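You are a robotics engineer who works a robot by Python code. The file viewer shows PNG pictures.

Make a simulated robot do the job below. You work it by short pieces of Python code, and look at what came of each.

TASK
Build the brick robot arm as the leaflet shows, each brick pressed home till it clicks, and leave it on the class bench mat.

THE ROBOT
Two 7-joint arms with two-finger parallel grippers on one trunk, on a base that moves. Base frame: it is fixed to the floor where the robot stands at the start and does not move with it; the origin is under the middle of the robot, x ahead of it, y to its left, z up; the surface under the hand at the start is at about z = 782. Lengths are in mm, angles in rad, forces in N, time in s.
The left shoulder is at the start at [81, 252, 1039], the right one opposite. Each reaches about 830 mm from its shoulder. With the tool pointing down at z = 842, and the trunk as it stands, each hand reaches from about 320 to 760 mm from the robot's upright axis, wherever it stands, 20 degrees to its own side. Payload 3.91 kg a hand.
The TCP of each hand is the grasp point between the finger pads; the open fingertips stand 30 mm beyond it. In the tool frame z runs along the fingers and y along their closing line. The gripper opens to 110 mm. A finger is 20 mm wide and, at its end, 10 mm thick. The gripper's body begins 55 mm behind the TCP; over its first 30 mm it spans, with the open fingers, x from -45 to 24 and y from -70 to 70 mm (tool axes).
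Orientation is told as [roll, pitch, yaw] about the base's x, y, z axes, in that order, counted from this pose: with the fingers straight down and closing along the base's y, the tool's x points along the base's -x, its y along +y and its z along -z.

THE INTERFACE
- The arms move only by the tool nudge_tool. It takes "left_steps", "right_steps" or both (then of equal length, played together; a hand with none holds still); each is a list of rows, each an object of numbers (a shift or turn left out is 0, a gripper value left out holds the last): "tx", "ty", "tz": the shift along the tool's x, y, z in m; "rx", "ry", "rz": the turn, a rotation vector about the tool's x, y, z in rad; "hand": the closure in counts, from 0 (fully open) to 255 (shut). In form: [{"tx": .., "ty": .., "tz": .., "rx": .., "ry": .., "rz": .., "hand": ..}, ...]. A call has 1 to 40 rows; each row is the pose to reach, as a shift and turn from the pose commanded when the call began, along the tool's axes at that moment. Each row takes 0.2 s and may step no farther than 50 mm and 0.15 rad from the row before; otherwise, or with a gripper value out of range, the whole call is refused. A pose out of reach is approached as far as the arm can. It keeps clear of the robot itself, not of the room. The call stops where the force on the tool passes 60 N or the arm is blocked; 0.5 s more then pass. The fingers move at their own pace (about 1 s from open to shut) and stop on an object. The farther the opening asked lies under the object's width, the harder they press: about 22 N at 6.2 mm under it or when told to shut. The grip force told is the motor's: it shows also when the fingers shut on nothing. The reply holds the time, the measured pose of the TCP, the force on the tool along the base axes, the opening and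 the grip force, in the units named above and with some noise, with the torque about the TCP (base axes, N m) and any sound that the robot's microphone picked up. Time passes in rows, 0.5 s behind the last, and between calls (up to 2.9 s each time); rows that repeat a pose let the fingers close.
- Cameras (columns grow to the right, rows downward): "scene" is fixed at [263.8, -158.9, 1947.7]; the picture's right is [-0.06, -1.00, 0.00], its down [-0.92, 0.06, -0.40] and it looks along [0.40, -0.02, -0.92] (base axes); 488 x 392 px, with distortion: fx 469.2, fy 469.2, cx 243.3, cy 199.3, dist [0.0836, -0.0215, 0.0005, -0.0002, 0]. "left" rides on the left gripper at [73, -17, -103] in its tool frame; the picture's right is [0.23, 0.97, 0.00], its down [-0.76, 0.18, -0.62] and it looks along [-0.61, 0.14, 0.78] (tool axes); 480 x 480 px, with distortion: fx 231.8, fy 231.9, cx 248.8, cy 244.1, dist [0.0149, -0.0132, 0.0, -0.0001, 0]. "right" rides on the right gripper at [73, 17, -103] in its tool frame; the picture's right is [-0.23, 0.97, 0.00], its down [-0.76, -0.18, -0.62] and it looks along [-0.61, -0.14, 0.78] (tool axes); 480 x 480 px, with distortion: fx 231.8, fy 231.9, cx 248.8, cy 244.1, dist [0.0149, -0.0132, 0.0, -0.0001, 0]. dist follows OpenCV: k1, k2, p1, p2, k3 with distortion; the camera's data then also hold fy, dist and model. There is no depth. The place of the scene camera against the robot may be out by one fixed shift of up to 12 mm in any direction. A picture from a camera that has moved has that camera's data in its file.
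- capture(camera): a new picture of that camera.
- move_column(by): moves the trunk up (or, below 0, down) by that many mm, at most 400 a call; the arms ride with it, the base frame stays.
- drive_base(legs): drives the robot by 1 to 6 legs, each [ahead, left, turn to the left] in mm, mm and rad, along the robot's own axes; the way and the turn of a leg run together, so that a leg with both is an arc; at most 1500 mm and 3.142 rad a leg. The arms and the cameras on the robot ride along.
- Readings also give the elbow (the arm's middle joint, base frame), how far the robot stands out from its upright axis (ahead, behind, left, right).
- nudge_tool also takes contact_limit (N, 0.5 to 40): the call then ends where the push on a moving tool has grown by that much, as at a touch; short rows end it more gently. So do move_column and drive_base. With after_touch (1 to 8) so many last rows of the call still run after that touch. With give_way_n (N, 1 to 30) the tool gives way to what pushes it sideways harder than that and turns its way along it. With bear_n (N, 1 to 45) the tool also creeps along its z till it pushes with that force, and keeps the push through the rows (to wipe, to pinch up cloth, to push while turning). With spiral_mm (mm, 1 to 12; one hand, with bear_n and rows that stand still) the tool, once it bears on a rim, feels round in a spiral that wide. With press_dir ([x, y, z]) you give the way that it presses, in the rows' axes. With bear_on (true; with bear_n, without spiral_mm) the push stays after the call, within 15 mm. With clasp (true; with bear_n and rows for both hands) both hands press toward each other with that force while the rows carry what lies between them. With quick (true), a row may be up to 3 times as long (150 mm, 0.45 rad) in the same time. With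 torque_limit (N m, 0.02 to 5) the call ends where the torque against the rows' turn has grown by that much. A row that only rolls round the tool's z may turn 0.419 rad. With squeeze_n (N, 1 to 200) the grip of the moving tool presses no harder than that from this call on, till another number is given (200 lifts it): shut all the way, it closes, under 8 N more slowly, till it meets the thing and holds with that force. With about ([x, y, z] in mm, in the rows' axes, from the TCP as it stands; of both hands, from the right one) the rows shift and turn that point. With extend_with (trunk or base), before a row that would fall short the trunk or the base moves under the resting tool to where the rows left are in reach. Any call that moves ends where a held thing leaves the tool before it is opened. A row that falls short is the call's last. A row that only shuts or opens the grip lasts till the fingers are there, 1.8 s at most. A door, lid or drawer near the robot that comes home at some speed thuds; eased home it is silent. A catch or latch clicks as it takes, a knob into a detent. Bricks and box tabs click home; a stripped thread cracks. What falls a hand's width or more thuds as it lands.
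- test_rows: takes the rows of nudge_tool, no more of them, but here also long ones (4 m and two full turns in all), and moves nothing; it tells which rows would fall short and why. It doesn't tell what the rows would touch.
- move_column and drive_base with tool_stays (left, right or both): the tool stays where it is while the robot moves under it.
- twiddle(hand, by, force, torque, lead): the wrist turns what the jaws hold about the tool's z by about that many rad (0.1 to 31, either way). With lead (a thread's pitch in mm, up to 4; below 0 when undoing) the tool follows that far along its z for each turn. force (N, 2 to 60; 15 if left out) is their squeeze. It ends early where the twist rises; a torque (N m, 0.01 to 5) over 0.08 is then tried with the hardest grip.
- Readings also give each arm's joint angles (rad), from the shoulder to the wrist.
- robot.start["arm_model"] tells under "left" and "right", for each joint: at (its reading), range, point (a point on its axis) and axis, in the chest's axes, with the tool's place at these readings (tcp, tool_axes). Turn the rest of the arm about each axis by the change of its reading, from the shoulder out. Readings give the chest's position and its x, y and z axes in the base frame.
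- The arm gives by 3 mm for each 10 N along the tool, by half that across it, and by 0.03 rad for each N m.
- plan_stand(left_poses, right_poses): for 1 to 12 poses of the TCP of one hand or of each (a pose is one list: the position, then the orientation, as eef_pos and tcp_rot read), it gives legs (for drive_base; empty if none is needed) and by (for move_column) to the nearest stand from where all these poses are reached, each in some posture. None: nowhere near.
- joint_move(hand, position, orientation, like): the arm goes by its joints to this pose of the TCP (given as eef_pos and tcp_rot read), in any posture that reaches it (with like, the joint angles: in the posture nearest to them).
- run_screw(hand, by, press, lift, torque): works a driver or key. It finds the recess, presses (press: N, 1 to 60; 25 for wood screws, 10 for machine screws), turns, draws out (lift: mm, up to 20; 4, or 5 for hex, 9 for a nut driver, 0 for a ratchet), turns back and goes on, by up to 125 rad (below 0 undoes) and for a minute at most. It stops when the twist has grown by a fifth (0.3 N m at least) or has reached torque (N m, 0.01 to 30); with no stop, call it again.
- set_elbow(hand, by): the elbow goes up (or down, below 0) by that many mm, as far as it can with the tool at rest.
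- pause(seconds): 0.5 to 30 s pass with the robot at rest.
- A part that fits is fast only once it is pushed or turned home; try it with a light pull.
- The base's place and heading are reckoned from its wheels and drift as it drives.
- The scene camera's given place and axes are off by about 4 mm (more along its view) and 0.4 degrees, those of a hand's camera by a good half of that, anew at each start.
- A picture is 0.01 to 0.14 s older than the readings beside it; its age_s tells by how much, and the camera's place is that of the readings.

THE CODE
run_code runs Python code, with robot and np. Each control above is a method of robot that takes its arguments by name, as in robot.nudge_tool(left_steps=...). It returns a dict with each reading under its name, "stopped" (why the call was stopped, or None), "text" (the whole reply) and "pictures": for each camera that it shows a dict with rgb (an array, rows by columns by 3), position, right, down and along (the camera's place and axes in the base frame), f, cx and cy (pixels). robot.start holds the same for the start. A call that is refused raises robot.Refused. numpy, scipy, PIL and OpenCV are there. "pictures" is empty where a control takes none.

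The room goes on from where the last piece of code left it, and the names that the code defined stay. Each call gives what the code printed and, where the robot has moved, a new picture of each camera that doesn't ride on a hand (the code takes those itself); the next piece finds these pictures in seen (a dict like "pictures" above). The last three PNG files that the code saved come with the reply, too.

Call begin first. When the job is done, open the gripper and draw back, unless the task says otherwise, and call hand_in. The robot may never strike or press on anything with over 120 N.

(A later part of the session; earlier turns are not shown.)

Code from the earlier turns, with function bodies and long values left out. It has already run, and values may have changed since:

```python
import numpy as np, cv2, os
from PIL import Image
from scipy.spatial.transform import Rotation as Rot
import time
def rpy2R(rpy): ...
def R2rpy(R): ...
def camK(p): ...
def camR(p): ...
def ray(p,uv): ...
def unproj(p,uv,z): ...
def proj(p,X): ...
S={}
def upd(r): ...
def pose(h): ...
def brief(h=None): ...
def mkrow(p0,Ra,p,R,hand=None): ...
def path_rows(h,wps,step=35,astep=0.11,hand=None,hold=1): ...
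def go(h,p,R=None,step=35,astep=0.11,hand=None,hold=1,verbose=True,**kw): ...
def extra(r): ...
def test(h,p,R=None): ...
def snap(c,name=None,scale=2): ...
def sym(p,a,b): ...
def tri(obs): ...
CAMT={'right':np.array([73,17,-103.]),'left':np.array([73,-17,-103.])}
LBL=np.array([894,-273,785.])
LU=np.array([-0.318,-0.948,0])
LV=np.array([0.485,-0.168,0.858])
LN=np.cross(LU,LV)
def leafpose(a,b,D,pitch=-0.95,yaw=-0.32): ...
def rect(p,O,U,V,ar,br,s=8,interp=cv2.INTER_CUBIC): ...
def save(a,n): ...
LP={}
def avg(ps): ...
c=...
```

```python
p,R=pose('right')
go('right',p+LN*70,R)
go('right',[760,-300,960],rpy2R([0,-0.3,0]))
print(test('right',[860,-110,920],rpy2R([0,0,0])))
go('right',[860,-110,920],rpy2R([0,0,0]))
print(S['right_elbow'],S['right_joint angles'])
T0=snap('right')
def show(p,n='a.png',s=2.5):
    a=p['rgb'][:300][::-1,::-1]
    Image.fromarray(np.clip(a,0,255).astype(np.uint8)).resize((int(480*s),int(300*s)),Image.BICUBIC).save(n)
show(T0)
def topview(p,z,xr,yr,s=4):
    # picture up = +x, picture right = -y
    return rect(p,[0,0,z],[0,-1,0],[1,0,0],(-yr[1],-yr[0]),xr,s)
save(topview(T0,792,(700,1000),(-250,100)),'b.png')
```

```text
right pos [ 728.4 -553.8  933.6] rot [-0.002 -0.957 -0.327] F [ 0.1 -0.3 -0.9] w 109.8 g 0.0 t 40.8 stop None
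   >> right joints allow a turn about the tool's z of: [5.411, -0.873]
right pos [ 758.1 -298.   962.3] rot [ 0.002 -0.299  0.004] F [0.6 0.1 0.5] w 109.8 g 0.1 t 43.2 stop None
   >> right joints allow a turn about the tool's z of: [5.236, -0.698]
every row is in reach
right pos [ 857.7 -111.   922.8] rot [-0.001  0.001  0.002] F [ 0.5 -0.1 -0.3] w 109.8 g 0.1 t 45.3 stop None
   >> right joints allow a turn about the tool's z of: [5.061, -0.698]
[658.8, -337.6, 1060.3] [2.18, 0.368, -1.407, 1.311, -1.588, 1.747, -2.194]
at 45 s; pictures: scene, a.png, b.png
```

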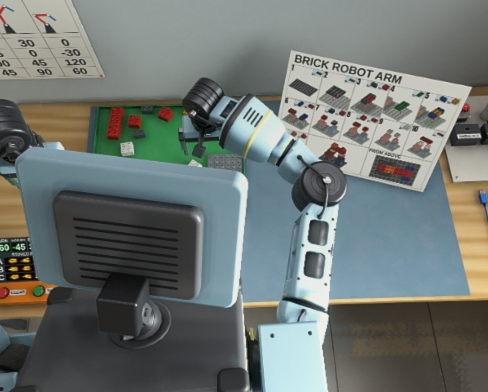

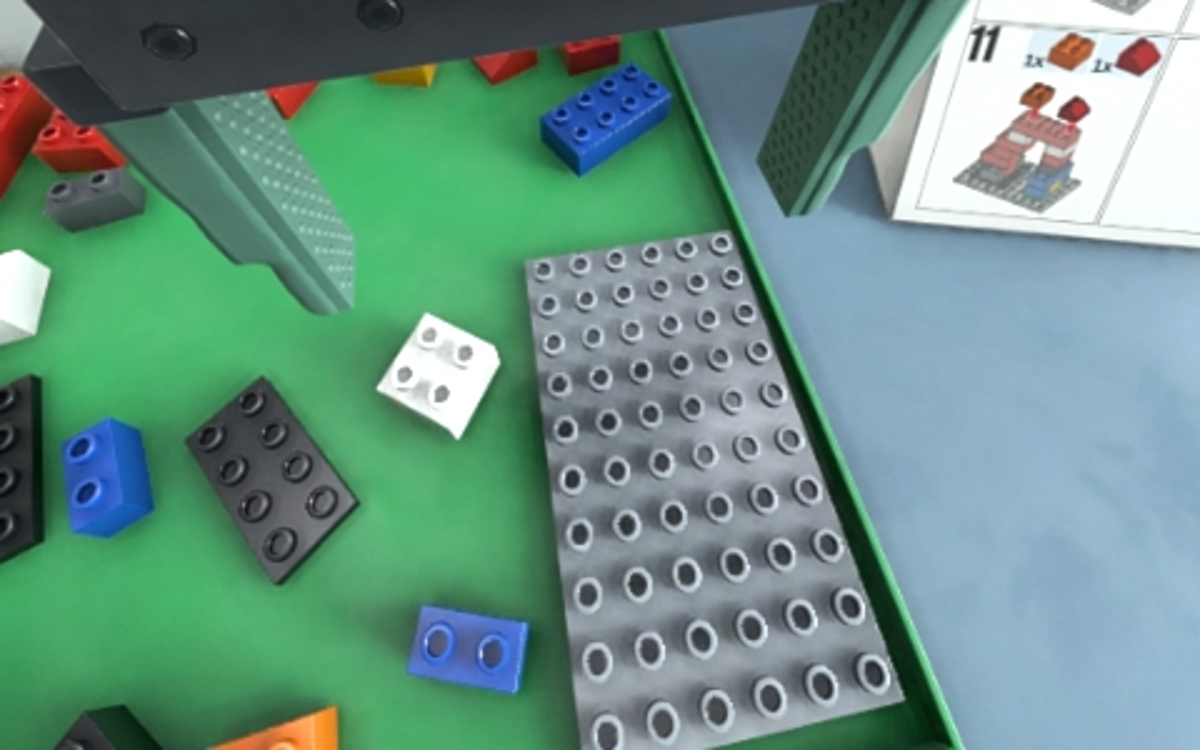

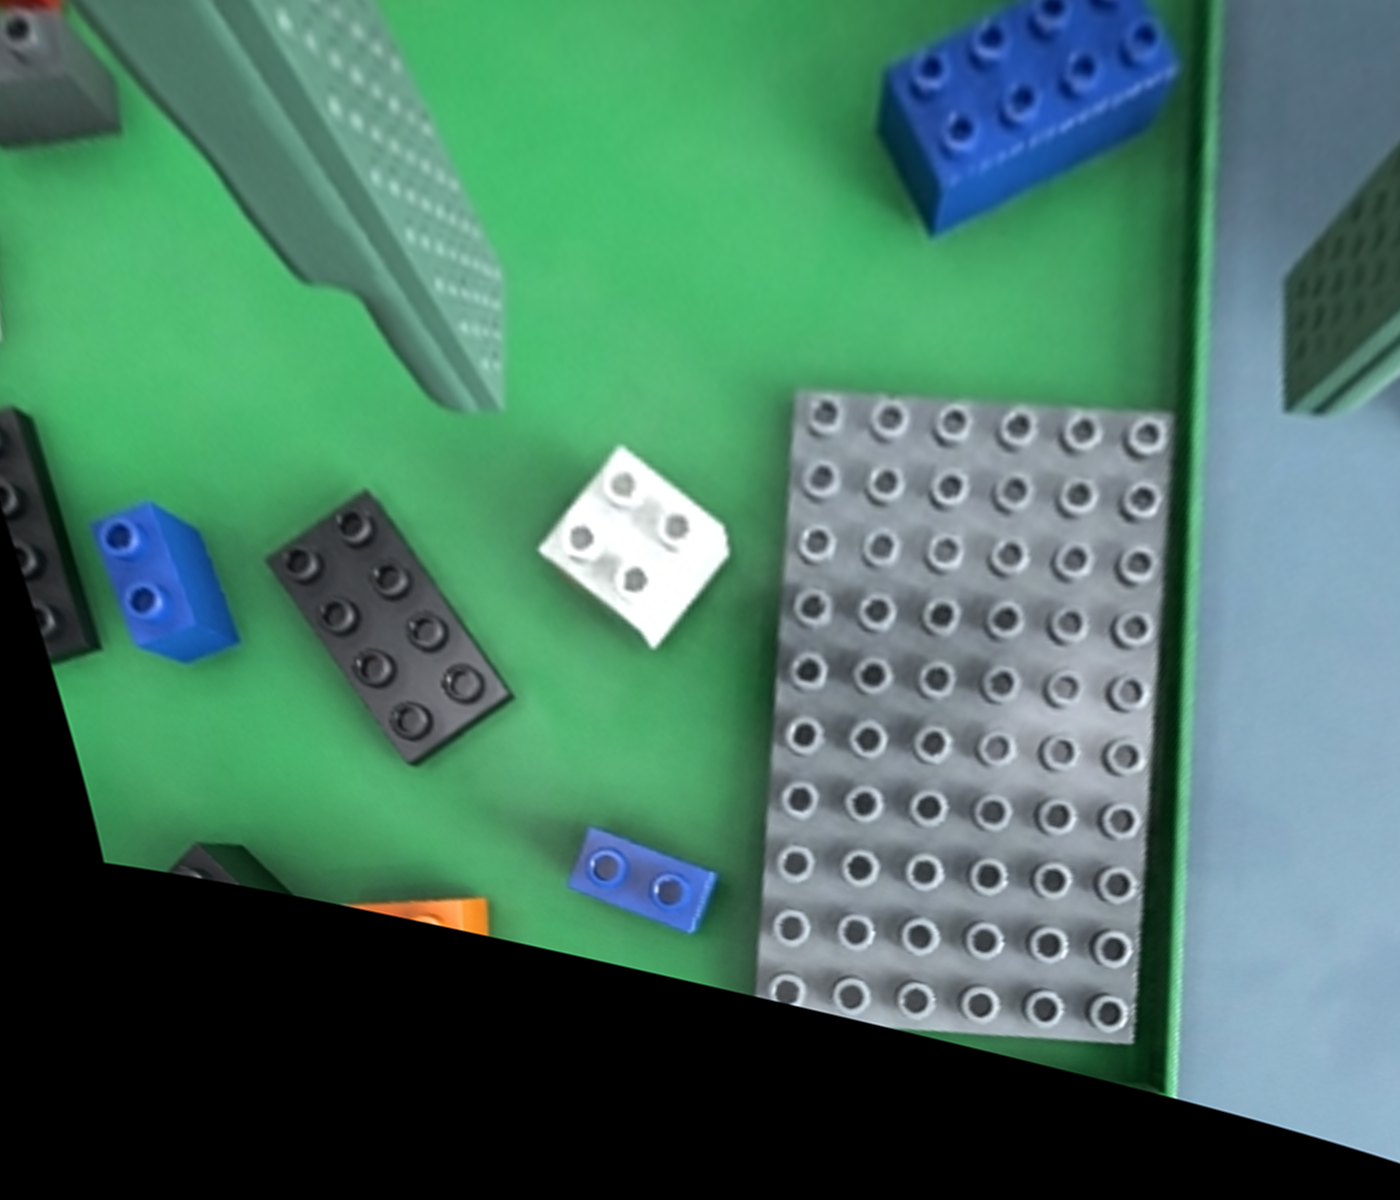

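```python
ps=[snap('right') for i in range(6)]
print(np.array([q['position'] for q in ps]).std(0),np.array([q['along'] for q in ps]).std(0))
def msnap(c='right',n=4):
    ps=[robot.capture(camera=c)['pictures'][c] for i in range(n)]
    q=dict(ps[0]); q['rgb']=np.mean([x['rgb'] for x in ps],0).astype(np.float32)
    for k in('position','right','down','along'): q[k]=np.mean([x[k] for x in ps],0)
    q['cam']=c; q['tcp']=pose(c); q['w']=S[c+'_width']
    return q
CAL=[msnap()]
PC=np.array([820,-140,795.])
def viewpose(T,yaw,h,pitch=0,roll=0,off=35):
    R=rpy2R([0,0,yaw])@Rot.from_rotvec([roll,pitch,0]).as_matrix()
    return np.array(T)-R@np.array([off,0,h]),R
for yaw,h,pi,ro in ((0,80,0,0),(0.5,100,0.25,0),(-0.8,85,0,0),(-1.57,80,0,0),(-1.57,120,-0.3,0),(-2.3,90,0,0),(-3.1,90,0,0),(-2.0,110,0,0.3)):
    p,R=viewpose(PC,yaw,h,pi,ro)
    t=test('right',p,R)
    if 'every' not in t: print(yaw,t[:200]); continue
    go('right',p,R,hold=3)
    CAL.append(msnap())
print(len(CAL))
ims=[topview(q,795,(720,920),(-240,-40),2) for q in CAL]
while len(ims)%3: ims.append(ims[0]*0)
save(np.vstack([np.hstack(ims[i:i+3]) for i in range(0,len(ims),3)]),'a.png')
```

```text
[0. 0. 0.] [0. 0. 0.]
right pos [ 855.8 -142.   874.3] rot [-0.001  0.     0.002] F [ 0.7 -0.5 -0.2] w 109.8 g 0.1 t 46.3 stop None
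   >> right joints allow a turn about the tool's z of: [5.236, -0.698]
right pos [ 872.7 -111.7  884. ] rot [0.    0.248 0.493] F [ 0.4 -0.2  0.1] w 109.8 g 0.2 t 48.2 stop None
   >> right joints allow a turn about the tool's z of: [5.76, 0.0]
right pos [ 842.5 -164.9  876.5] rot [-0.001  0.    -0.798] F [0.6 0.1 1.5] w 109.8 g 0.0 t 51.3 stop None
   >> right joints allow a turn about the tool's z of: [4.363, -1.571]
right pos [ 821.7 -173.9  875.8] rot [ 0.001  0.    -1.566] F [-0.3  0.  -0.5] w 109.8 g 0.2 t 53.6 stop None
   >> right joints allow a turn about the tool's z of: [3.491, -2.269]
right pos [ 820.1 -138.5  920. ] rot [-0.004 -0.299 -1.571] F [ 0.   1.  -0.8] w 109.8 g 0.2 t 55.0 stop None
   >> right joints allow a turn about the tool's z of: [3.491, -2.443]
right pos [ 798.3 -166.3  887.1] rot [-0.001  0.005 -2.3  ] F [0.4 0.5 0.4] w 109.8 g 0.0 t 57.3 stop None
   >> right joints allow a turn about the tool's z of: [2.793, -3.142]
right pos [ 782.6 -141.4  882.3] rot [ 0.002  0.001 -3.101] F [-0.3  0.7  0.6] w 109.8 g 0.2 t 59.6 stop None
   >> right joints allow a turn about the tool's z of: [1.92, -4.014]
right pos [ 836.1 -183.   897.4] rot [-0.303  0.    -2.002] F [-0.4 -0.3 -0.6] w 109.8 g 0.1 t 62.5 stop None
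   >> right joints allow a turn about the tool's z of: [3.491, -2.618]
9
at 63 s; pictures: scene, a.png
```

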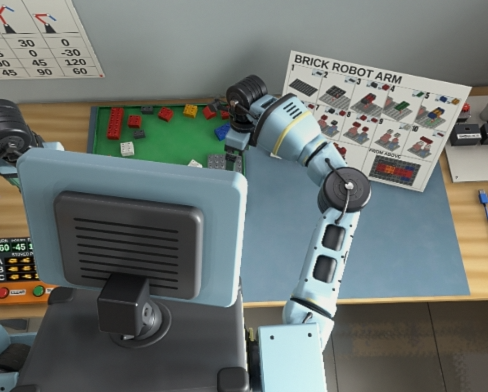

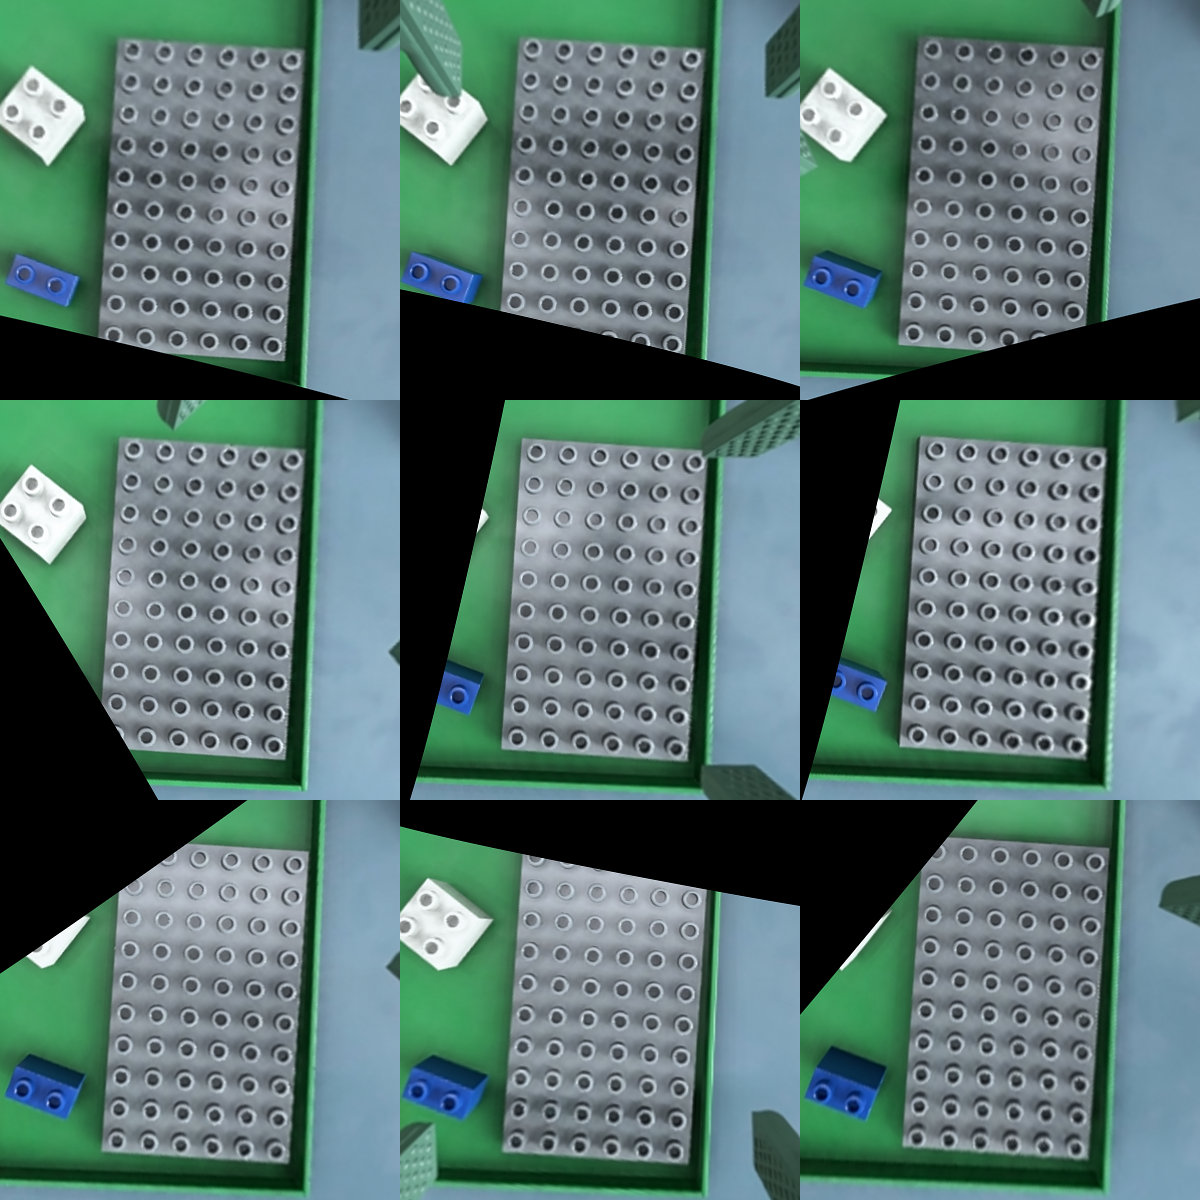

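```python
from scipy.optimize import least_squares
from scipy import ndimage as ndi
def ringk(s,ri=3.2,ro=4.7):
    n=int(6.5*s); y,x=np.mgrid[-n:n+1,-n:n+1]/s; r=np.hypot(x,y)
    ring=np.clip((r-ri)*s+.5,0,1)*np.clip((ro-r)*s+.5,0,1)
    inn=np.clip((ri-r)*s+.5,0,1)*np.clip((r-ri+1.3)*s+.5,0,1); out=np.clip((r-ro)*s+.5,0,1)*np.clip((ro+1.0-r)*s+.5,0,1)
    return (ring/ring.sum()-0.6*inn/inn.sum()-0.4*out/out.sum()).astype(np.float32)
def peak(a):
    i,j=np.unravel_index(np.argmax(a),a.shape)
    if i in(0,a.shape[0]-1) or j in(0,a.shape[1]-1): return None
    di=0.5*(a[i-1,j]-a[i+1,j])/(a[i-1,j]-2*a[i,j]+a[i+1,j]); dj=0.5*(a[i,j-1]-a[i,j+1])/(a[i,j-1]-2*a[i,j]+a[i,j+1])
    return i+di,j+dj,a[i,j]
def rot2(t): return np.array([[np.cos(t),-np.sin(t)],[np.sin(t),np.cos(t)]])
GRID=np.array([(i-4.5,j-2.5) for i in range(10) for j in range(6)])
def find_rings(p,pts,z,win=4,s=5,thr=8):
    out=[]
    K=ringk(s)
    for k,(x,y) in enumerate(pts):
        h=win+7
        im=topview(p,z,(x-h,x+h),(y-h,y+h),s).astype(np.float32)
        if (im.sum(2)==0).any(): continue
        g=im.mean(2); f=cv2.filter2D(g,-1,K); m=7*s
        pk=peak(f[m:-m,m:-m])
        if pk is None or pk[2]<thr: continue
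        X=np.array([x+h-(pk[0]+m)/s,y+h-(pk[1]+m)/s,z])
        out.append((k,proj(p,X)[0],pk[2],X))
    return out
c0=np.array([821.5,-141.5]); th=-0.06
OBS=[]
for q in CAL:
    o=find_rings(q,c0+16*GRID@rot2(th).T,795,win=5)
    OBS.append(o); 
    d=np.array([x[3][:2]-(c0+16*GRID[x[0]]@rot2(th).T) for x in o]); print(len(o),np.median(d,0),d.std(0),np.median([x[2] for x in o]))
CR_T={'right':np.array([[-0.23,0.97,0],[-0.76,-0.18,-0.62],[-0.61,-0.14,0.78]])}
for q in CAL:
    p,R=q['tcp']; print(R.T@(q['position']-p), (camR(q)@R).round(4).ravel())
```

```text
55 [-0.318  0.211] [0.281 0.297] 47.167915
50 [0.512 0.297] [0.252 0.305] 52.089653
53 [0.187 0.491] [0.419 0.375] 48.383186
56 [-0.088 -0.323] [0.266 0.301] 60.17296
60 [-1.599 -1.571] [0.218 0.342] 60.070557
60 [-0.343 -1.794] [0.26  0.353] 59.542854
54 [-2.813 -1.393] [0.116 0.308] 55.6195
48 [-3.671 -0.914] [0.335 0.334] 52.9356
56 [-1.646 -1.349] [0.279 0.343] 54.200798
[  74.071   16.045 -103.242] [-0.228  0.974 -0.001 -0.762 -0.179 -0.622 -0.606 -0.141  0.783]
[  72.564   18.142 -103.018] [-0.228  0.974  0.001 -0.762 -0.178 -0.623 -0.606 -0.143  0.783]
[  72.047   16.842 -101.727] [-0.225  0.974 -0.    -0.761 -0.176 -0.625 -0.609 -0.141  0.781]
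[  73.407   17.004 -103.517] [-0.226  0.974  0.001 -0.764 -0.177 -0.621 -0.604 -0.141  0.784]
[  72.93    14.954 -103.985] [-0.227  0.974 -0.001 -0.763 -0.178 -0.622 -0.606 -0.14   0.783]
[  72.4     16.569 -102.645] [-0.229  0.974  0.    -0.762 -0.179 -0.623 -0.606 -0.142  0.782]
[  71.273   14.995 -104.06 ] [-0.226  0.974  0.    -0.762 -0.177 -0.623 -0.607 -0.141  0.782]
[  72.387   16.853 -102.994] [-0.227  0.974 -0.002 -0.76  -0.178 -0.625 -0.609 -0.14   0.781]
[  73.496   15.684 -104.333] [-0.229  0.974 -0.001 -0.759 -0.179 -0.626 -0.609 -0.142  0.78 ]
at 63 s; pictures: none, as the robot has not moved
```

```python
def corr(p,e):
    q=dict(p); Rc=camR(p)
    q['position']=np.array(p['position'])+Rc.T@e[:3]
    Rn=Rot.from_rotvec(e[3:6]).as_matrix()@Rc
    q['right'],q['down'],q['along']=Rn
    return q
def platepts(x,pitch=16):
    return np.c_[x[:2]+pitch*GRID@rot2(x[3]).T,np.full(60,x[2])]
def res(v,free_pitch=True):
    P=platepts(v[6:10],v[10] if free_pitch else 16); r=[]
    for q,o in zip(CAL,OBS):
        r.append((proj(corr(q,v[:6]),P[[k[0] for k in o]])-np.array([k[1] for k in o])).ravel())
    return np.concatenate(r)
sol=least_squares(res,np.r_[np.zeros(6),c0,795,th,16],loss='soft_l1',f_scale=0.5,x_scale=[1,1,1,.005,.005,.005,1,1,1,.005,.1])
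print(sol.x,np.round(sol.x[3:6],5),np.std(sol.fun))
E=sol.x[:6]
for q,o in zip(CAL,OBS):
    qq=corr(q,E); idx=[k[0] for k in o]; uv=np.array([k[1] for k in o])
    s=least_squares(lambda x:(proj(qq,platepts(x,sol.x[10])[idx])-uv).ravel(),sol.x[6:10],loss='soft_l1',f_scale=0.5)
    print((s.x-sol.x[6:10])*[1,1,1,1000],np.std(s.fun))
```

```text
[  -1.452   -2.813    0.068    0.003   -0.01     0.013  820.038 -141.336  794.558   -0.05    15.848] [ 0.003 -0.01   0.013] 0.562850160407028
[ 0.009 -0.143 -0.056 -0.131] 0.06290863765119493
[ 0.227 -0.097 -0.245 -0.477] 0.08178069110993931
[ 0.318 -0.877 -0.77  -0.446] 0.09612260253998357
[-0.119  0.742 -0.036 -0.617] 0.0857206040084708
[-0.364  0.166  0.179 -0.509] 0.11008766563761588
[ 0.723 -0.355 -0.405  0.364] 0.08829943543788966
[-0.153  0.028  0.818  0.598] 0.10952648836328222
[-0.6   -0.715 -0.6   -1.015] 0.08899235008561802
[ 0.172  0.256 -0.051 -0.661] 0.06999093443541726
at 63 s; pictures: none, as the robot has not moved
```

```python
PITCH=sol.x[10]; PL=sol.x[6:10].copy()
t0=time.time()
for i in range(8):
    upd(robot.pause(seconds=0.5)); q=snap('right'); qq=corr(q,E)
    o=find_rings(qq,platepts(PL,PITCH)[:,:2],PL[2],win=3); idx=[k[0] for k in o]; uv=np.array([k[1] for k in o])
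    s=least_squares(lambda x:(proj(qq,platepts(x,PITCH)[idx])-uv).ravel(),PL,loss='soft_l1',f_scale=0.5)
    print(S['right_eef_pos'],S['right_tcp_rot'],q['position'],q['along'].round(4), (s.x-PL)*[1,1,1,1000])
print(time.time()-t0)
```

```text
[836.0, -182.9, 897.8] [-0.302, 0.0, -2.004] [ 908.6 -135.3  992.7] [-0.589 -0.4   -0.702] [ 0.161  0.294  0.016 -0.596]
[836.0, -183.0, 897.8] [-0.302, 0.0, -2.004] [ 908.6 -135.4  992.7] [-0.589 -0.399 -0.703] [ 0.143  0.293 -0.038 -0.613]
[836.0, -183.0, 897.8] [-0.302, 0.0, -2.004] [ 908.6 -135.5  992.7] [-0.589 -0.399 -0.702] [ 0.123  0.248 -0.014 -0.611]
[836.0, -183.0, 897.8] [-0.302, 0.0, -2.004] [ 908.6 -135.5  992.7] [-0.589 -0.399 -0.702] [ 0.131  0.239  0.004 -0.568]
[836.0, -183.0, 897.8] [-0.302, 0.0, -2.004] [ 908.6 -135.5  992.7] [-0.589 -0.399 -0.702] [ 0.134  0.218  0.001 -0.597]
[836.0, -183.0, 897.8] [-0.302, 0.0, -2.004] [ 908.6 -135.4  992.7] [-0.589 -0.399 -0.702] [ 0.142  0.307  0.009 -0.611]
[836.0, -183.0, 897.8] [-0.302, 0.0, -2.004] [ 908.6 -135.4  992.7] [-0.589 -0.399 -0.702] [ 0.146  0.3    0.012 -0.644]
[836.0, -183.0, 897.8] [-0.302, 0.0, -2.004] [ 908.6 -135.4  992.7] [-0.589 -0.399 -0.702] [ 0.142  0.303  0.012 -0.621]
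19.585846424102783
at 67 s; pictures: scene
```

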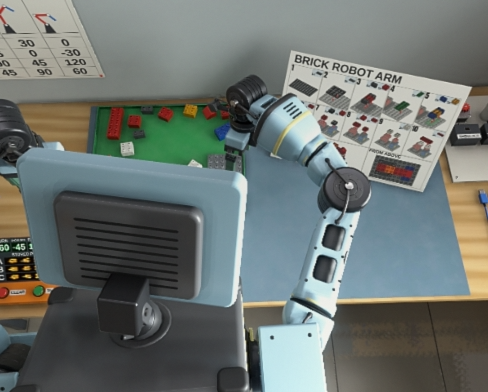

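```python
def fitplate(q,PL,pitch=None,win=3):
    pitch=pitch or PITCH
    qq=corr(q,E)
    o=find_rings(qq,platepts(PL,pitch)[:,:2],PL[2],win=win); idx=[k[0] for k in o]; uv=np.array([k[1] for k in o])
    s=least_squares(lambda x:(proj(qq,platepts(x,pitch)[idx])-uv).ravel(),PL,loss='soft_l1',f_scale=0.5)
    return s.x,o
p,R=pose('right'); print(R.T@(q['position']-p))
for yaw,h in ((-1.57,80),(-0.8,85)):
    p,R=viewpose(PC,yaw,h); print('target',p)
    go('right',p,R,hold=1)
    for i in range(4):
        q=snap('right'); p,R=pose('right')
        print(p,S['right_tcp_rot'],q['position'],R.T@(q['position']-p),(fitplate(q,PL)[0]-PL)*[1,1,1,1000],S['chest position'],S['robot x, y, heading'])
        upd(robot.pause(seconds=0.5))
```

```text
[  73.679   15.608 -104.261]
target [ 820.028 -175.     875.   ]
right pos [ 820.  -176.9  877. ] rot [ 0.002 -0.002 -1.563] F [0.5 0.8 0.1] w 109.8 g 0.0 t 68.0 stop None
   >> right joints allow a turn about the tool's z of: [3.491, -2.269]
[ 820.  -176.9  877. ] [0.002, -0.002, -1.563] [ 835.4 -104.7  981.9] [  71.868   16.172 -105.012] [-0.521 -0.139 -0.197 -2.045] [319.5, 2.4, 1052.4] [253.1, 1.2, 0.008]
[ 819.9 -176.5  877. ] [0.0, -0.002, -1.564] [ 836.7 -104.7  982.1] [  71.474   17.288 -105.243] [ 0.659 -0.525 -0.103 -1.565] [319.5, 2.4, 1052.4] [253.1, 1.2, 0.008]
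[ 819.9 -176.5  877.1] [0.0, -0.002, -1.564] [ 836.7 -104.6  982.1] [  71.574   17.288 -105.143] [ 0.637 -0.459 -0.133 -1.5  ] [319.4, 2.4, 1052.4] [253.1, 1.2, 0.008]
[ 819.9 -176.5  877.1] [0.0, -0.002, -1.564] [ 836.7 -104.6  982.2] [  71.574   17.288 -105.243] [ 0.645 -0.491 -0.072 -1.415] [319.4, 2.4, 1052.4] [253.1, 1.2, 0.008]
target [ 844.385 -165.107  880.   ]
right pos [ 843.7 -165.8  881.5] rot [-0.002  0.002 -0.802] F [-0.2 -0.6  0.6] w 109.8 g 0.0 t 71.9 stop None
   >> right joints allow a turn about the tool's z of: [4.363, -1.571]
[ 843.7 -165.8  881.5] [-0.002, 0.002, -0.802] [ 806.1 -100.4  985.5] [  73.356   18.238 -103.89 ] [-0.153  0.885  0.544 -0.472] [317.7, 2.4, 1052.8] [253.1, 1.2, 0.008]
[ 843.8 -165.8  881.2] [-0.002, 0.0, -0.806] [ 806.3 -100.3  985.2] [  73.224   18.086 -104.036] [-0.099  0.909  0.543 -0.571] [317.7, 2.4, 1052.8] [253.1, 1.2, 0.008]
[ 843.8 -165.9  881.2] [-0.002, 0.0, -0.806] [ 806.3 -100.4  985.2] [  73.224   18.086 -104.036] [-0.127  0.885  0.535 -0.6  ] [317.7, 2.4, 1052.8] [253.1, 1.2, 0.008]
[ 843.8 -165.9  881.3] [-0.002, 0.0, -0.806] [ 806.3 -100.4  985.3] [  73.224   18.086 -104.036] [-0.153  0.898  0.607 -0.536] [317.7, 2.4, 1052.8] [253.1, 1.2, 0.008]
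at 74 s; pictures: scene
```

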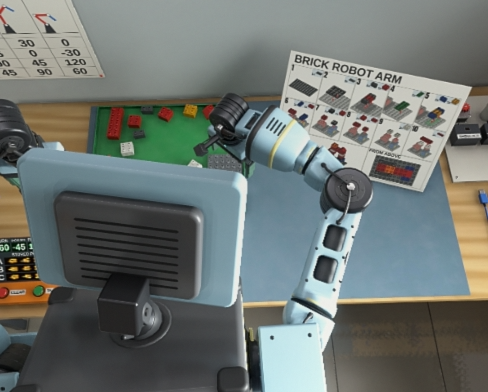

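```python
def sett(): upd(robot.pause(seconds=0.5))
views=((-0.8,180,0,0),(0,200,0,0),(0.2,60,0,0),(0,55,-0.35,0),(0,140,-0.35,0),(-0.4,75,0,0.25),(-0.4,130,0,-0.25),(-1.2,55,0,0),(-1.57,190,0,0),(-1.57,70,0.25,0),(-2.2,60,0,0),(-2.6,150,0,0),(-3.1,60,0,0),(-3.1,110,-0.2,0),(-1.9,100,-0.3,0),(-0.7,100,0.2,0))
for yaw,h,pi,ro in views:
    p,R=viewpose(PC,yaw,h,pi,ro,off=30)
    tips=min((p+R@np.array([x,y,30]))[2] for x in(-10,10) for y in(-65,65))
    if tips<825: p[2]+=825-tips
    t=test('right',p,R)
    if 'every' not in t: print(yaw,h,t[:200]); continue
    go('right',p,R,hold=4,verbose=False)
    q=msnap(n=1); x,o=fitplate(q,PL); CAL.append(q); OBS.append(o); print(yaw,h,len(o),(x-PL)*[1,1,1,1000])
```

```text
>> right joints allow a turn about the tool's z of: [4.538, -1.571]
-0.8 180 60 [0.289 1.382 0.771 0.028]
   >> right joints allow a turn about the tool's z of: [5.236, -0.698]
0 200 60 [-0.296 -0.167  1.036 -0.538]
   >> right joints allow a turn about the tool's z of: [5.411, -0.524]
0.2 60 54 [-1.448  0.002 -0.476 -0.09 ]
   >> right joints allow a turn about the tool's z of: [5.236, -1.047]
0 55 52 [-0.223  1.006  0.448 -0.656]
   >> right joints allow a turn about the tool's z of: [5.061, -1.047]
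0 140 58 [ 0.104 -1.116 -0.574 -2.095]
   >> right joints allow a turn about the tool's z of: [4.712, -1.047]
-0.4 75 56 [-0.335  0.361  0.437 -2.721]
   >> right joints allow a turn about the tool's z of: [4.887, -1.047]
-0.4 130 57 [ 0.965  0.071  0.372 -0.285]
   >> right joints allow a turn about the tool's z of: [4.014, -1.92]
-1.2 55 60 [ 0.387  1.158  0.109 -0.936]
   >> right joints allow a turn about the tool's z of: [3.665, -2.269]
-1.57 190 60 [-0.605 -0.369  0.782 -0.91 ]
   >> right joints allow a turn about the tool's z of: [3.665, -2.269]
-1.57 70 59 [ 0.94   1.733 -0.147 -1.44 ]
   >> right joints allow a turn about the tool's z of: [2.793, -2.967]
-2.2 60 57 [ 0.003  0.096 -0.264  0.083]
   >> right joints allow a turn about the tool's z of: [2.443, -3.491]
-2.6 150 57 [-0.263 -0.453  0.727 -3.278]
   >> right joints allow a turn about the tool's z of: [1.92, -4.014]
-3.1 60 53 [ 0.888 -0.839 -0.423 -0.62 ]
   >> right joints allow a turn about the tool's z of: [2.094, -3.84]
-3.1 110 54 [-1.088  0.054 -0.09  -1.588]
   >> right joints allow a turn about the tool's z of: [3.491, -2.793]
-1.9 100 59 [ 1.249 -0.55  -0.799 -1.112]
   >> right joints allow a turn about the tool's z of: [4.887, -1.222]
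-0.7 100 59 [-0.198  0.644 -0.435  0.19 ]
at 107 s; pictures: scene
```

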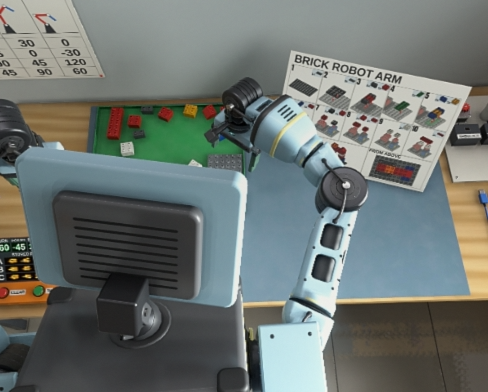

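```python
RCT=np.mean([camR(q)@q['tcp'][1] for q in CAL],0); u,s_,vt=np.linalg.svd(RCT); RCT=u@vt; print(RCT.round(5))
print('cam in tool',np.mean([q['tcp'][1].T@(q['position']-q['tcp'][0]) for q in CAL],0),np.std([q['tcp'][1].T@(q['position']-q['tcp'][0]) for q in CAL],0))
# per view PnP in plate frame (unit pitch 16)
def pnp(q,o):
    obj=np.c_[16*GRID[[k[0] for k in o]],np.zeros(len(o))]; uv=np.array([k[1] for k in o])
    Rc=camR(corr(q,E)); Rp=Rot.from_euler('z',PL[3]).as_matrix()
    x0=np.r_[Rot.from_matrix(Rc@Rp).as_rotvec(),Rc@(PL[:3]-q['position'])]
    f=lambda x:(cv2.projectPoints(obj,x[:3],x[3:],camK(q),q['dist'])[0].reshape(-1,2)-uv).ravel()
    s=least_squares(f,x0,loss='soft_l1',f_scale=0.2)
    return Rot.from_rotvec(s.x[:3]).as_matrix(),s.x[3:],np.std(s.fun)
PN=[pnp(q,o) for q,o in zip(CAL,OBS)]
def he(v,src):
    # v: cam pos in tool, rot corr, plate pos, plate rotvec, scale
    Rct=Rot.from_rotvec(v[3:6]).as_matrix()@RCT; Rp=Rot.from_rotvec(v[9:12]).as_matrix(); r=[]
    for q,(Rcp,t,_) in zip(CAL,PN):
        Rcw=Rcp@Rp.T; cw=v[6:9]-Rcw.T@(t*v[12]); Rt=Rcw.T@Rct; pt=cw-Rt@v[:3]
        if src=='tcp': p,R=q['tcp']; r.append(np.r_[(pt-p)/0.7,Rot.from_matrix(Rt@R.T).as_rotvec()/0.002])
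        else:
            R=camR(q).T@RCT; r.append(np.r_[(pt+Rt@CAMT['right']-q['position'])/0.5,Rot.from_matrix(Rt@R.T).as_rotvec()/0.002])
    return np.concatenate(r)
v0=np.r_[CAMT['right'],0,0,0,PL[:3],0,0,PL[3],1]
for src in('tcp','cam'):
    s=least_squares(he,v0,args=(src,),x_scale='jac'); C=np.linalg.inv(s.jac.T@s.jac)
    print(src,s.x.round(4).tolist(),'\n sd',np.sqrt(np.diag(C)).round(4).tolist(),'\n',s.fun.reshape(-1,6).std(0)*([.7 if src=='tcp' else .5]*3+[2]*3), 'pitch',16*s.x[12])
s=least_squares(lambda v:np.r_[he(v,'tcp'),he(v,'cam')],v0,x_scale='jac'); HE=s.x; print(HE.round(4).tolist())
print([round(x[2],3) for x in PN])
```

```text
[[-0.227  0.974 -0.   ]
 [-0.762 -0.178 -0.623]
 [-0.607 -0.142  0.782]]
cam in tool [  73.157   16.551 -103.325] [0.954 0.842 0.865]
tcp [75.7364, 15.6918, -106.3413, 0.0033, -0.0052, 0.0012, 820.6846, -141.7676, 796.2514, 0.0021, -0.003, -0.063, 1.0054] 
 sd [0.2285, 0.2114, 1.0546, 0.0005, 0.0014, 0.0016, 0.1676, 0.1677, 0.7876, 0.0005, 0.0005, 0.0021, 0.0034] 
 [0.65  0.717 0.607 2.559 2.276 1.066] pitch 16.086877485407413
cam [75.578, 15.7431, -103.6161, 0.0033, -0.0058, 0.0021, 819.9496, -141.4317, 795.4464, 0.002, -0.0026, -0.0619, 0.9977] 
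 sd [0.1596, 0.1512, 0.7529, 0.0005, 0.0012, 0.0014, 0.145, 0.1459, 0.5627, 0.0004, 0.0004, 0.0017, 0.0024] 
 [0.842 0.893 0.509 2.48  2.325 0.945] pitch 15.963889127008123
[75.6361, 15.7372, -104.5367, 0.0034, -0.0055, 0.0017, 820.2421, -141.5536, 795.7157, 0.002, -0.003, -0.0623, 1.0004]
[np.float64(0.058), np.float64(0.074), np.float64(0.085), np.float64(0.079), np.float64(0.101), np.float64(0.059), np.float64(0.104), np.float64(0.081), np.float64(0.052), np.float64(0.072), np.float64(0.09), np.float64(0.085), np.float64(0.063), np.float64(0.055), np.float64(0.069), np.float64(0.107), np.float64(0.091), np.float64(0.1), np.float64(0.141), np.float64(0.119), np.float64(0.097), np.float64(0.101), np.float64(0.054), np.float64(0.058), np.float64(0.105)]
at 107 s; pictures: none, as the robot has not moved
```

```python
def setcal(v):
    global CPOS,RCAM
    CPOS=v[:3].copy(); RCAM=Rot.from_rotvec(v[3:6]).as_matrix()@RCT
setcal(HE)
def fix(q,usetcp=True):
    # corrected camera from both pose readings
    Rt=camR(q).T@RCT; pt=np.array(q['position'])-Rt@CAMT['right']
    if usetcp and 'tcp' in q:
        p2,R2=q['tcp']; pt=0.5*pt+0.5*p2
        Rt=Rot.from_rotvec(0.5*Rot.from_matrix(R2@Rt.T).as_rotvec()).as_matrix()@Rt
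    return withtool(q,pt,Rt)
def withtool(q,pt,Rt):
    o=dict(q); o['position']=pt+Rt@CPOS; o['right'],o['down'],o['along']=RCAM@Rt.T; o['tool']=(pt,Rt); return o
PL=np.r_[HE[6:9],HE[11]]; PITCH=16.
def fitplate(q,PL,win=3):
    qq=fix(q)
    o=find_rings(qq,platepts(PL)[:,:2],PL[2],win=win); idx=[k[0] for k in o]; uv=np.array([k[1] for k in o])
    s=least_squares(lambda x:(proj(qq,platepts(x)[idx])-uv).ravel(),PL,loss='soft_l1',f_scale=0.5)
    return s.x,o
def extra(r):
    for l in r['text'].split('\n'):
        k=l.split(':')[0]
        if not (k.startswith('left_') or k.startswith('right_') or 'joints allow' in k or k in('clock','trunk travel left (down, up)','robot x, y, heading','stands out','chest position','chest axes')): print('   >>',l)
for p,yaw in (([830,-20,900],0),([790,-260,900],0),([760,0,920],0),([740,-280,920],0),([740,-140,900],0),([700,-120,900],-1.57),([900,-130,900],-1.57),([690,-200,910],-1.57),([890,-60,900],-1.57)):
    R=rpy2R([0,0,yaw]); t=test('right',p,R)
    if 'every' not in t: print(p,t[:200]); continue
    go('right',p,R,hold=4,verbose=False)
    q=msnap(n=1); x,o=fitplate(q,PL); print(p,len(o),(x-PL)*[1,1,1,1000])
    if len(o)>25: CAL.append(q); OBS.append(o); PN.append(pnp(q,o))
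for src in('tcp','cam'):
    s=least_squares(he,v0,args=(src,),x_scale='jac'); C=np.linalg.inv(s.jac.T@s.jac)
    print(src,s.x.round(4).tolist(),'\n sd',np.sqrt(np.diag(C)).round(4).tolist(),'\n',s.fun.reshape(-1,6).std(0)*([.7 if src=='tcp' else .5]*3+[2]*3), 'pitch',16*s.x[12])
s=least_squares(lambda v:np.r_[he(np.r_[v,1],'tcp'),he(np.r_[v,1],'cam')],v0[:12],x_scale='jac'); HE=s.x; print(HE.round(4).tolist())
setcal(HE); PL=np.r_[HE[6:9],HE[11]]
r=s.fun.reshape(2,-1,6)*np.array([[.7]*3+[2]*3,[.5]*3+[2]*3])[:,None]
print(np.hstack([r[0],r[1]]).round(1))
```

```text
[830, -20, 900] 55 [-0.3   -0.773 -0.794 -1.479]
[790, -260, 900] 46 [-0.269 -0.694  0.49  -0.09 ]
[760, 0, 920] 43 [-0.139 -0.586  0.109 -2.297]
[740, -280, 920] 39 [ 0.234 -0.123  0.006 -0.819]
[740, -140, 900] 60 [ 0.214  0.213 -0.787 -0.827]
[700, -120, 900] 51 [-0.836 -1.04   0.131  0.425]
[900, -130, 900] 57 [-0.153  0.497 -0.749  0.7  ]
[690, -200, 910] 29 [-0.096 -1.86   0.379  1.671]
[890, -60, 900] 51 [-0.711 -0.356 -0.566 -0.63 ]
tcp [75.773, 15.4412, -105.2693, 0.0035, -0.0076, 0.0039, 820.5964, -141.8028, 796.1197, 0.0015, -0.0025, -0.0593, 1.001] 
 sd [0.1785, 0.1776, 0.8414, 0.0004, 0.001, 0.0011, 0.1497, 0.1492, 0.7836, 0.0004, 0.0004, 0.0014, 0.0016] 
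 [0.604 0.766 0.669 2.546 2.537 1.059] pitch 16.015884311910245
cam [75.7777, 15.6601, -104.1179, 0.0036, -0.0075, 0.004, 819.92, -141.6026, 795.3737, 0.0011, -0.0021, -0.0592, 0.9999] 
 sd [0.1237, 0.1234, 0.6006, 0.0004, 0.0008, 0.0009, 0.1286, 0.1291, 0.5597, 0.0004, 0.0004, 0.001, 0.0011] 
 [0.78  0.991 0.689 2.593 2.496 1.017] pitch 15.998208883397663
[75.7638, 15.5894, -104.4508, 0.0036, -0.0075, 0.0039, 820.1881, -141.6618, 795.6278, 0.0012, -0.0024, -0.0593]
[[-1.  -0.7  0.5  3.1  0.9 -0.6  0.2 -0.1  0.3  1.8 -0.1 -0.4]
 [ 0.2  1.  -0.2  1.1  1.6 -0.9 -0.1 -0.2 -0.   1.8  0.9  0.1]
 [ 0.4  1.3 -1.1 -2.2  2.1  2.   0.1  1.3  0.5 -3.4  3.8  0. ]
 [-0.2  0.  -0.1  1.4  0.6  1.2  0.1 -0.5 -0.5 -1.  -1.7  0.3]
 [-0.8 -0.1  0.3 -0.9 -0.3  0.6  1.1  0.1 -0.7 -2.1  1.1 -0.1]
 [-1.1 -0.8  0.1  1.6 -2.4 -1.9 -0.7 -0.3  0.5  1.2 -2.  -0.5]
 [-1.9 -0.4 -0.1  0.1  0.6  0.2  0.8 -0.5 -1.2 -0.1  0.4 -1.1]
 [-0.1  0.   0.2 -2.  -0.3  1.2  0.5  0.2  0.3 -0.6 -2.5  0.9]
 [-1.  -0.1  1.9 -1.3 -2.5 -0.4 -0.7 -0.8  0.3  2.3 -3.8 -0.2]
 [-1.1 -1.  -0.4  0.4  1.5  0.3  0.2 -1.6 -0.2  0.9  1.3 -0.7]
 [-0.2  0.2 -1.2 -0.2  4.9 -1.   1.3 -0.1 -0.   0.   4.2 -0.2]
 [ 1.1 -0.8 -0.3 -0.6  1.1  1.4  1.4  0.1 -0.1  0.6  0.3 -0.3]
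 [-1.3 -0.4  0.6  0.9  0.4  0.4  0.8 -0.8 -1.   0.2  0.2 -0.8]
 [-1.3 -0.3  0.5 -0.8 -1.7 -1.  -0.4  0.5  0.4  2.3 -2.3  0.9]
 [ 0.2  1.2  0.8  3.5 -1.  -0.7 -0.1 -1.  -0.8  2.1 -0.8  2.3]
 [-0.2  0.8 -0.2 -6.1 -1.9 -0.5 -1.4  2.  -0.3 -7.4 -2.4 -0.5]
 [-1.  -0.3  0.6 -0.5  0.4 -0.4  0.4 -1.  -0.8 -0.4  1.6  0.2]
 [ 0.7  1.8 -0.1 -8.5  5.   1.   1.7  2.5 -0.6 -7.1  2.9  0.1]
 [ 0.2  0.5  0.  -1.7  4.8 -0.6  0.5 -1.2 -0.4 -0.8  4.2  1.4]
 [-0.7  0.  -1.  -0.6  1.1  0.   0.9 -0.7 -0.4  0.8  0.8 -0.7]
 [-0.1 -0.5 -0.2 -0.7  4.3  2.3  1.8  0.1 -0.8  0.5  4.1  2.6]
 [-0.2 -0.3  0.9 -1.  -0.5  1.3 -0.6  0.1 -0.3 -0.1 -0.5  0.5]
 [-0.1  0.9  0.6  0.5 -4.1  0.1  0.7 -0.5  0.1 -0.4 -2.9  1. ]
 [-1.1 -0.   0.   0.8 -2.3  1.5 -1.5  0.1  0.7 -0.1 -3.2  1.4]
 [-0.8 -0.1  0.7 -3.4  2.9  0.3  0.8  0.3  0.1 -3.   2.8 -0.5]
 [-0.4  0.1  0.5 -0.6  2.8 -0.3  0.5  1.1  1.1  0.5  0.5  0.8]
 [-0.7 -0.1 -1.1 -1.3 -4.9 -0.4  0.   1.2 -0.7 -0.  -5.8 -1.3]
 [-0.5  0.4  0.4  2.4 -0.2  1.5 -0.7 -1.2  0.6  3.4  0.4  1.6]
 [-0.7 -0.5 -0.3  2.1 -4.1  0.8  0.1 -0.9 -1.4  2.3 -3.3  0.2]
 [-0.2 -0.6  1.   0.5 -0.6  1.5 -0.5 -0.3  0.8 -2.4  0.3 -0.4]
 [ 0.6  0.6 -0.3  2.4 -2.6 -0.9 -0.2 -0.2 -0.4  2.  -2.7  0.4]
 [-0.3 -0.7  0.7  4.4 -2.8 -1.2 -0.5 -1.7  1.7  5.  -2.3 -0.5]
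 [-0.5  2.1 -0.9 -3.8  0.8 -1.3  0.4  2.2  0.2 -3.4 -1.3 -2.6]
 [-0.6  0.4  0.9  2.  -0.7  1.1  0.5 -0.3  1.1  2.8 -2.9 -0.2]]
at 129 s; pictures: scene
```

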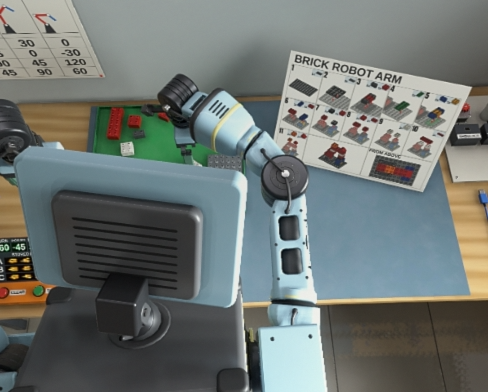

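```python
TP=[fix(q)['tool'] for q in CAL]
def projc(q,pos,Rc,X):
    c=(X-pos)@Rc.T; x=c[:,0]/c[:,2]; y=c[:,1]/c[:,2]; r2=x*x+y*y; k=q['dist']; f=1+k[0]*r2+k[1]*r2*r2
    return np.c_[(x*f+2*k[2]*x*y+k[3]*(r2+2*x*x))*q['f']+q['cx'],(y*f+k[2]*(r2+2*y*y)+2*k[3]*x*y)*q['fy']+q['cy']]
def proj(p,X): return projc(p,np.array(p['position']),camR(p),np.array(X,float).reshape(-1,3))
from scipy.sparse import lil_matrix
IDX=[[k[0] for k in o] for o in OBS]; UV=[np.array([k[1] for k in o]) for o in OBS]
def ba(v):
    Rct=Rot.from_rotvec(v[3:6]).as_matrix()@RCT; P=platepts(v[6:10]); r=[]
    for i,q in enumerate(CAL):
        d=v[10+6*i:16+6*i]; pt=TP[i][0]+d[:3]; Rt=Rot.from_rotvec(d[3:]).as_matrix()@TP[i][1]
        r.append((projc(q,pt+Rt@v[:3],Rct@Rt.T,P[IDX[i]])-UV[i]).ravel()/0.35); r.append(d/np.array([.45]*3+[.001]*3))
    return np.concatenate(r)
v=np.r_[HE[:6],PL,np.zeros(6*len(CAL))]
s=least_squares(ba,v,x_scale='jac',loss='soft_l1',max_nfev=15)
C=np.linalg.inv(s.jac.T@s.jac)
print(s.x[:10].round(4).tolist(),'\n',np.sqrt(np.diag(C))[:10].round(4).tolist()); print(s.x[10:].reshape(-1,6).std(0)*[1,1,1,1e3,1e3,1e3])
BA=s.x[:10].copy(); setcal(BA); PL=BA[6:10].copy()
# overlay nominal finger tips
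q=fix(CAL[-1]); pt,Rt=q['tool']
def drawpts(q,segs,roi=None,s=4,cols=None):
    roi=roi or (0,480,0,300)
    im=np.clip(q['rgb'],0,255).astype(np.uint8)[roi[2]:roi[3],roi[0]:roi[1]]
    im=cv2.resize(im,None,fx=s,fy=s,interpolation=cv2.INTER_CUBIC).copy()
    for k,sg in enumerate(segs):
        uv=(proj(q,sg)-[roi[0],roi[2]]+0.5)*s-0.5
        cv2.polylines(im,[np.round(uv*16).astype(np.int32)],False,cols[k] if cols else (255,0,255),1,cv2.LINE_AA,4)
    return im[::-1,::-1]
def fingers(pt,Rt,w):
    out=[]
    for sg in(-1,1):
        a=sg*w/2;b=sg*(w/2+10)
        out.append(pt+np.array([(10,a,-20),(10,a,30),(-10,a,30),(-10,a,-20)])@Rt.T)
        out.append(pt+np.array([(10,a,30),(10,b,30),(10,b,0)])@Rt.T)
    return out
save(drawpts(q,fingers(pt,Rt,109.8),(80,440,150,310),4),'a.png')
```

```text
[75.5227, 15.968, -104.9954, 0.0032, -0.0058, 0.0044, 820.3414, -141.6358, 796.1526, -0.0601] 
 [0.1756, 0.1901, 0.6286, 0.0006, 0.0011, 0.0012, 0.1257, 0.1227, 0.6271, 0.0015]
[0.427 0.486 0.359 0.192 0.32  0.485]
at 129 s; pictures: a.png
```

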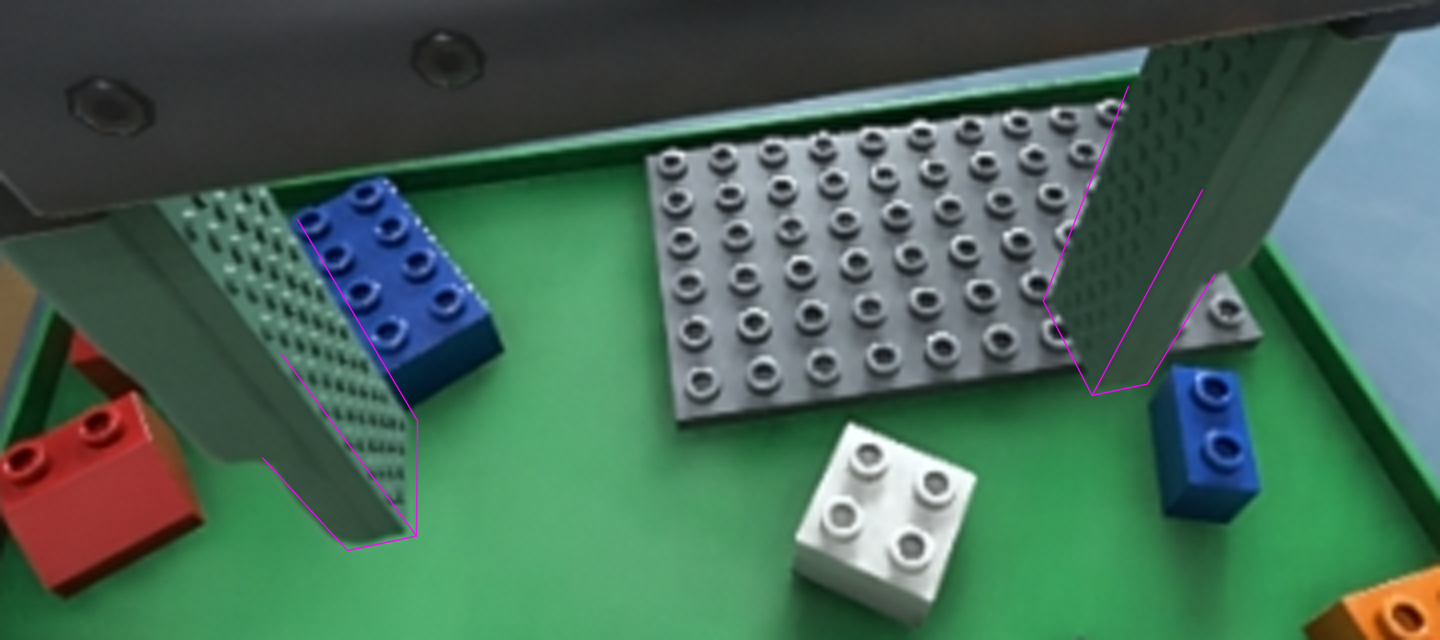

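```python
from scipy.optimize import minimize
CQ=[]
for i,q in enumerate(CAL):
    d=s.x[10+6*i:16+6*i]; CQ.append(withtool(q,TP[i][0]+d[:3],Rot.from_rotvec(d[3:]).as_matrix()@TP[i][1]))
def grads(q,sig=0.7):
    key=('g',sig)
    if key not in q:
        im=np.sqrt(np.asarray(q['rgb'],np.float32)+8)*16
        gx=ndi.gaussian_filter(im,(sig,sig,0),order=(0,1,0)); gy=ndi.gaussian_filter(im,(sig,sig,0),order=(1,0,0))
        up=lambda a: cv2.resize(a,None,fx=3,fy=3,interpolation=cv2.INTER_CUBIC)
        q[key]=(up(gx),up(gy))
    return q[key]
def samp(a,uv):
    u=(uv[:,0]+.5)*3-.5; v=(uv[:,1]+.5)*3-.5
    i=np.clip(np.floor(u).astype(int),0,a.shape[1]-2); j=np.clip(np.floor(v).astype(int),0,a.shape[0]-2)
    fu=(u-i)[:,None]; fv=(v-j)[:,None]
    return (a[j,i]*(1-fu)+a[j,i+1]*fu)*(1-fv)+(a[j+1,i]*(1-fu)+a[j+1,i+1]*fu)*fv
def escore(q,X,T,sig=0.7,each=False):
    uv=proj(q,X); t=proj(q,X+0.2*T)-uv; t/=np.linalg.norm(t,axis=1,keepdims=True)+1e-9
    gx,gy=grads(q,sig)
    g=np.linalg.norm(-samp(gx,uv)*t[:,1:2]+samp(gy,uv)*t[:,0:1],axis=1)
    ok=(uv[:,0]>2)&(uv[:,0]<477)&(uv[:,1]>2)&(uv[:,1]<477)
    g=np.sqrt(g+1)*ok
    return g if each else g.sum()
def seg(a,b,st=1.5):
    a=np.array(a,float);b=np.array(b,float);L=np.linalg.norm(b-a);n=max(2,int(L/st))
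    return a+np.outer((np.arange(n)+.5)/n,b-a),np.tile((b-a)/L,(n,1))
def circ(c,r,n=16):
    a=np.arange(n)*2*np.pi/n
    return np.array(c)+r*np.c_[np.cos(a),np.sin(a),0*a],np.c_[-np.sin(a),np.cos(a),0*a]
def cat(l): return np.vstack([x[0] for x in l]),np.vstack([x[1] for x in l])
Rz=lambda t: Rot.from_euler('z',t).as_matrix()
def W(XT,c,th): return XT[0]@Rz(th).T+c, XT[1]@Rz(th).T
# stud radii
rs=np.arange(2.2,5.8,0.1)
sc_=[sum(escore(q,*W(cat([circ([16*g[0],16*g[1],0],r) for g in GRID]),PL[:3],PL[3])) for q in CQ[:12]) for r in rs]
print([(round(r,1),int(x/1000)) for r,x in zip(rs,sc_)])
# left long edge (y=+48): scan y,z
import matplotlib; matplotlib.use('Agg'); import matplotlib.pyplot as plt
fig,ax=plt.subplots(2,2,figsize=(14,10))
def scan(ax,fn,us,zs,qs,title):
    M=np.array([[sum(escore(q,*fn(u,z)) for q in qs) for u in us] for z in zs])
    ax.imshow(M,origin='lower',extent=[us[0],us[-1],zs[0],zs[-1]]); ax.set_title(title); ax.grid(alpha=.3)
    mx=(ndi.maximum_filter(M,5)==M); ii=np.argwhere(mx); ii=sorted(ii,key=lambda k:-M[tuple(k)])[:5]
    print(title,[(round(us[j],2),round(zs[i],2),int(M[i,j])) for i,j in ii])
c=np.r_[PL[:2],0]
scan(ax[0,0],lambda u,z:W(seg([-60,u,z],[60,u,z],4),c,PL[3]),np.arange(44,52,.25),np.arange(780,800,.25),CQ,'left edge')
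scan(ax[0,1],lambda u,z:W(seg([u,-40,z],[u,40,z],4),c,PL[3]),np.arange(76,84,.25),np.arange(780,800,.25),CQ,'far edge')
scan(ax[1,0],lambda u,z:W(seg([-60,u,z],[60,u,z],4),c,PL[3]),np.arange(-64,-44,.4),np.arange(780,810,.4),CQ,'right edge')
scan(ax[1,1],lambda u,z:W(seg([u,-40,z],[u,40,z],4),c,PL[3]),np.arange(-102,-76,.4),np.arange(780,810,.4),CQ,'near edge')
plt.tight_layout(); plt.savefig('a.png',dpi=80)
```

```text
[(np.float64(2.2), 72), (np.float64(2.3), 76), (np.float64(2.4), 79), (np.float64(2.5), 82), (np.float64(2.6), 84), (np.float64(2.7), 85), (np.float64(2.8), 85), (np.float64(2.9), 84), (np.float64(3.0), 82), (np.float64(3.1), 79), (np.float64(3.2), 75), (np.float64(3.3), 69), (np.float64(3.4), 63), (np.float64(3.5), 56), (np.float64(3.6), 47), (np.float64(3.7), 39), (np.float64(3.8), 33), (np.float64(3.9), 34), (np.float64(4.0), 39), (np.float64(4.1), 44), (np.float64(4.2), 49), (np.float64(4.3), 52), (np.float64(4.4), 55), (np.float64(4.5), 57), (np.float64(4.6), 57), (np.float64(4.7), 57), (np.float64(4.8), 56), (np.float64(4.9), 54), (np.float64(5.0), 52), (np.float64(5.1), 49), (np.float64(5.2), 46), (np.float64(5.3), 43), (np.float64(5.4), 40), (np.float64(5.5), 37), (np.float64(5.6), 35), (np.float64(5.7), 34)]
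Traceback (most recent call last):
  File "code29", line 40, in <module>
    import matplotlib; matplotlib.use('Agg'); import matplotlib.pyplot as plt
    ^^^^^^^^^^^^^^^^^
ModuleNotFoundError: No module named 'matplotlib'
at 129 s; pictures: none, as the robot has not moved
```

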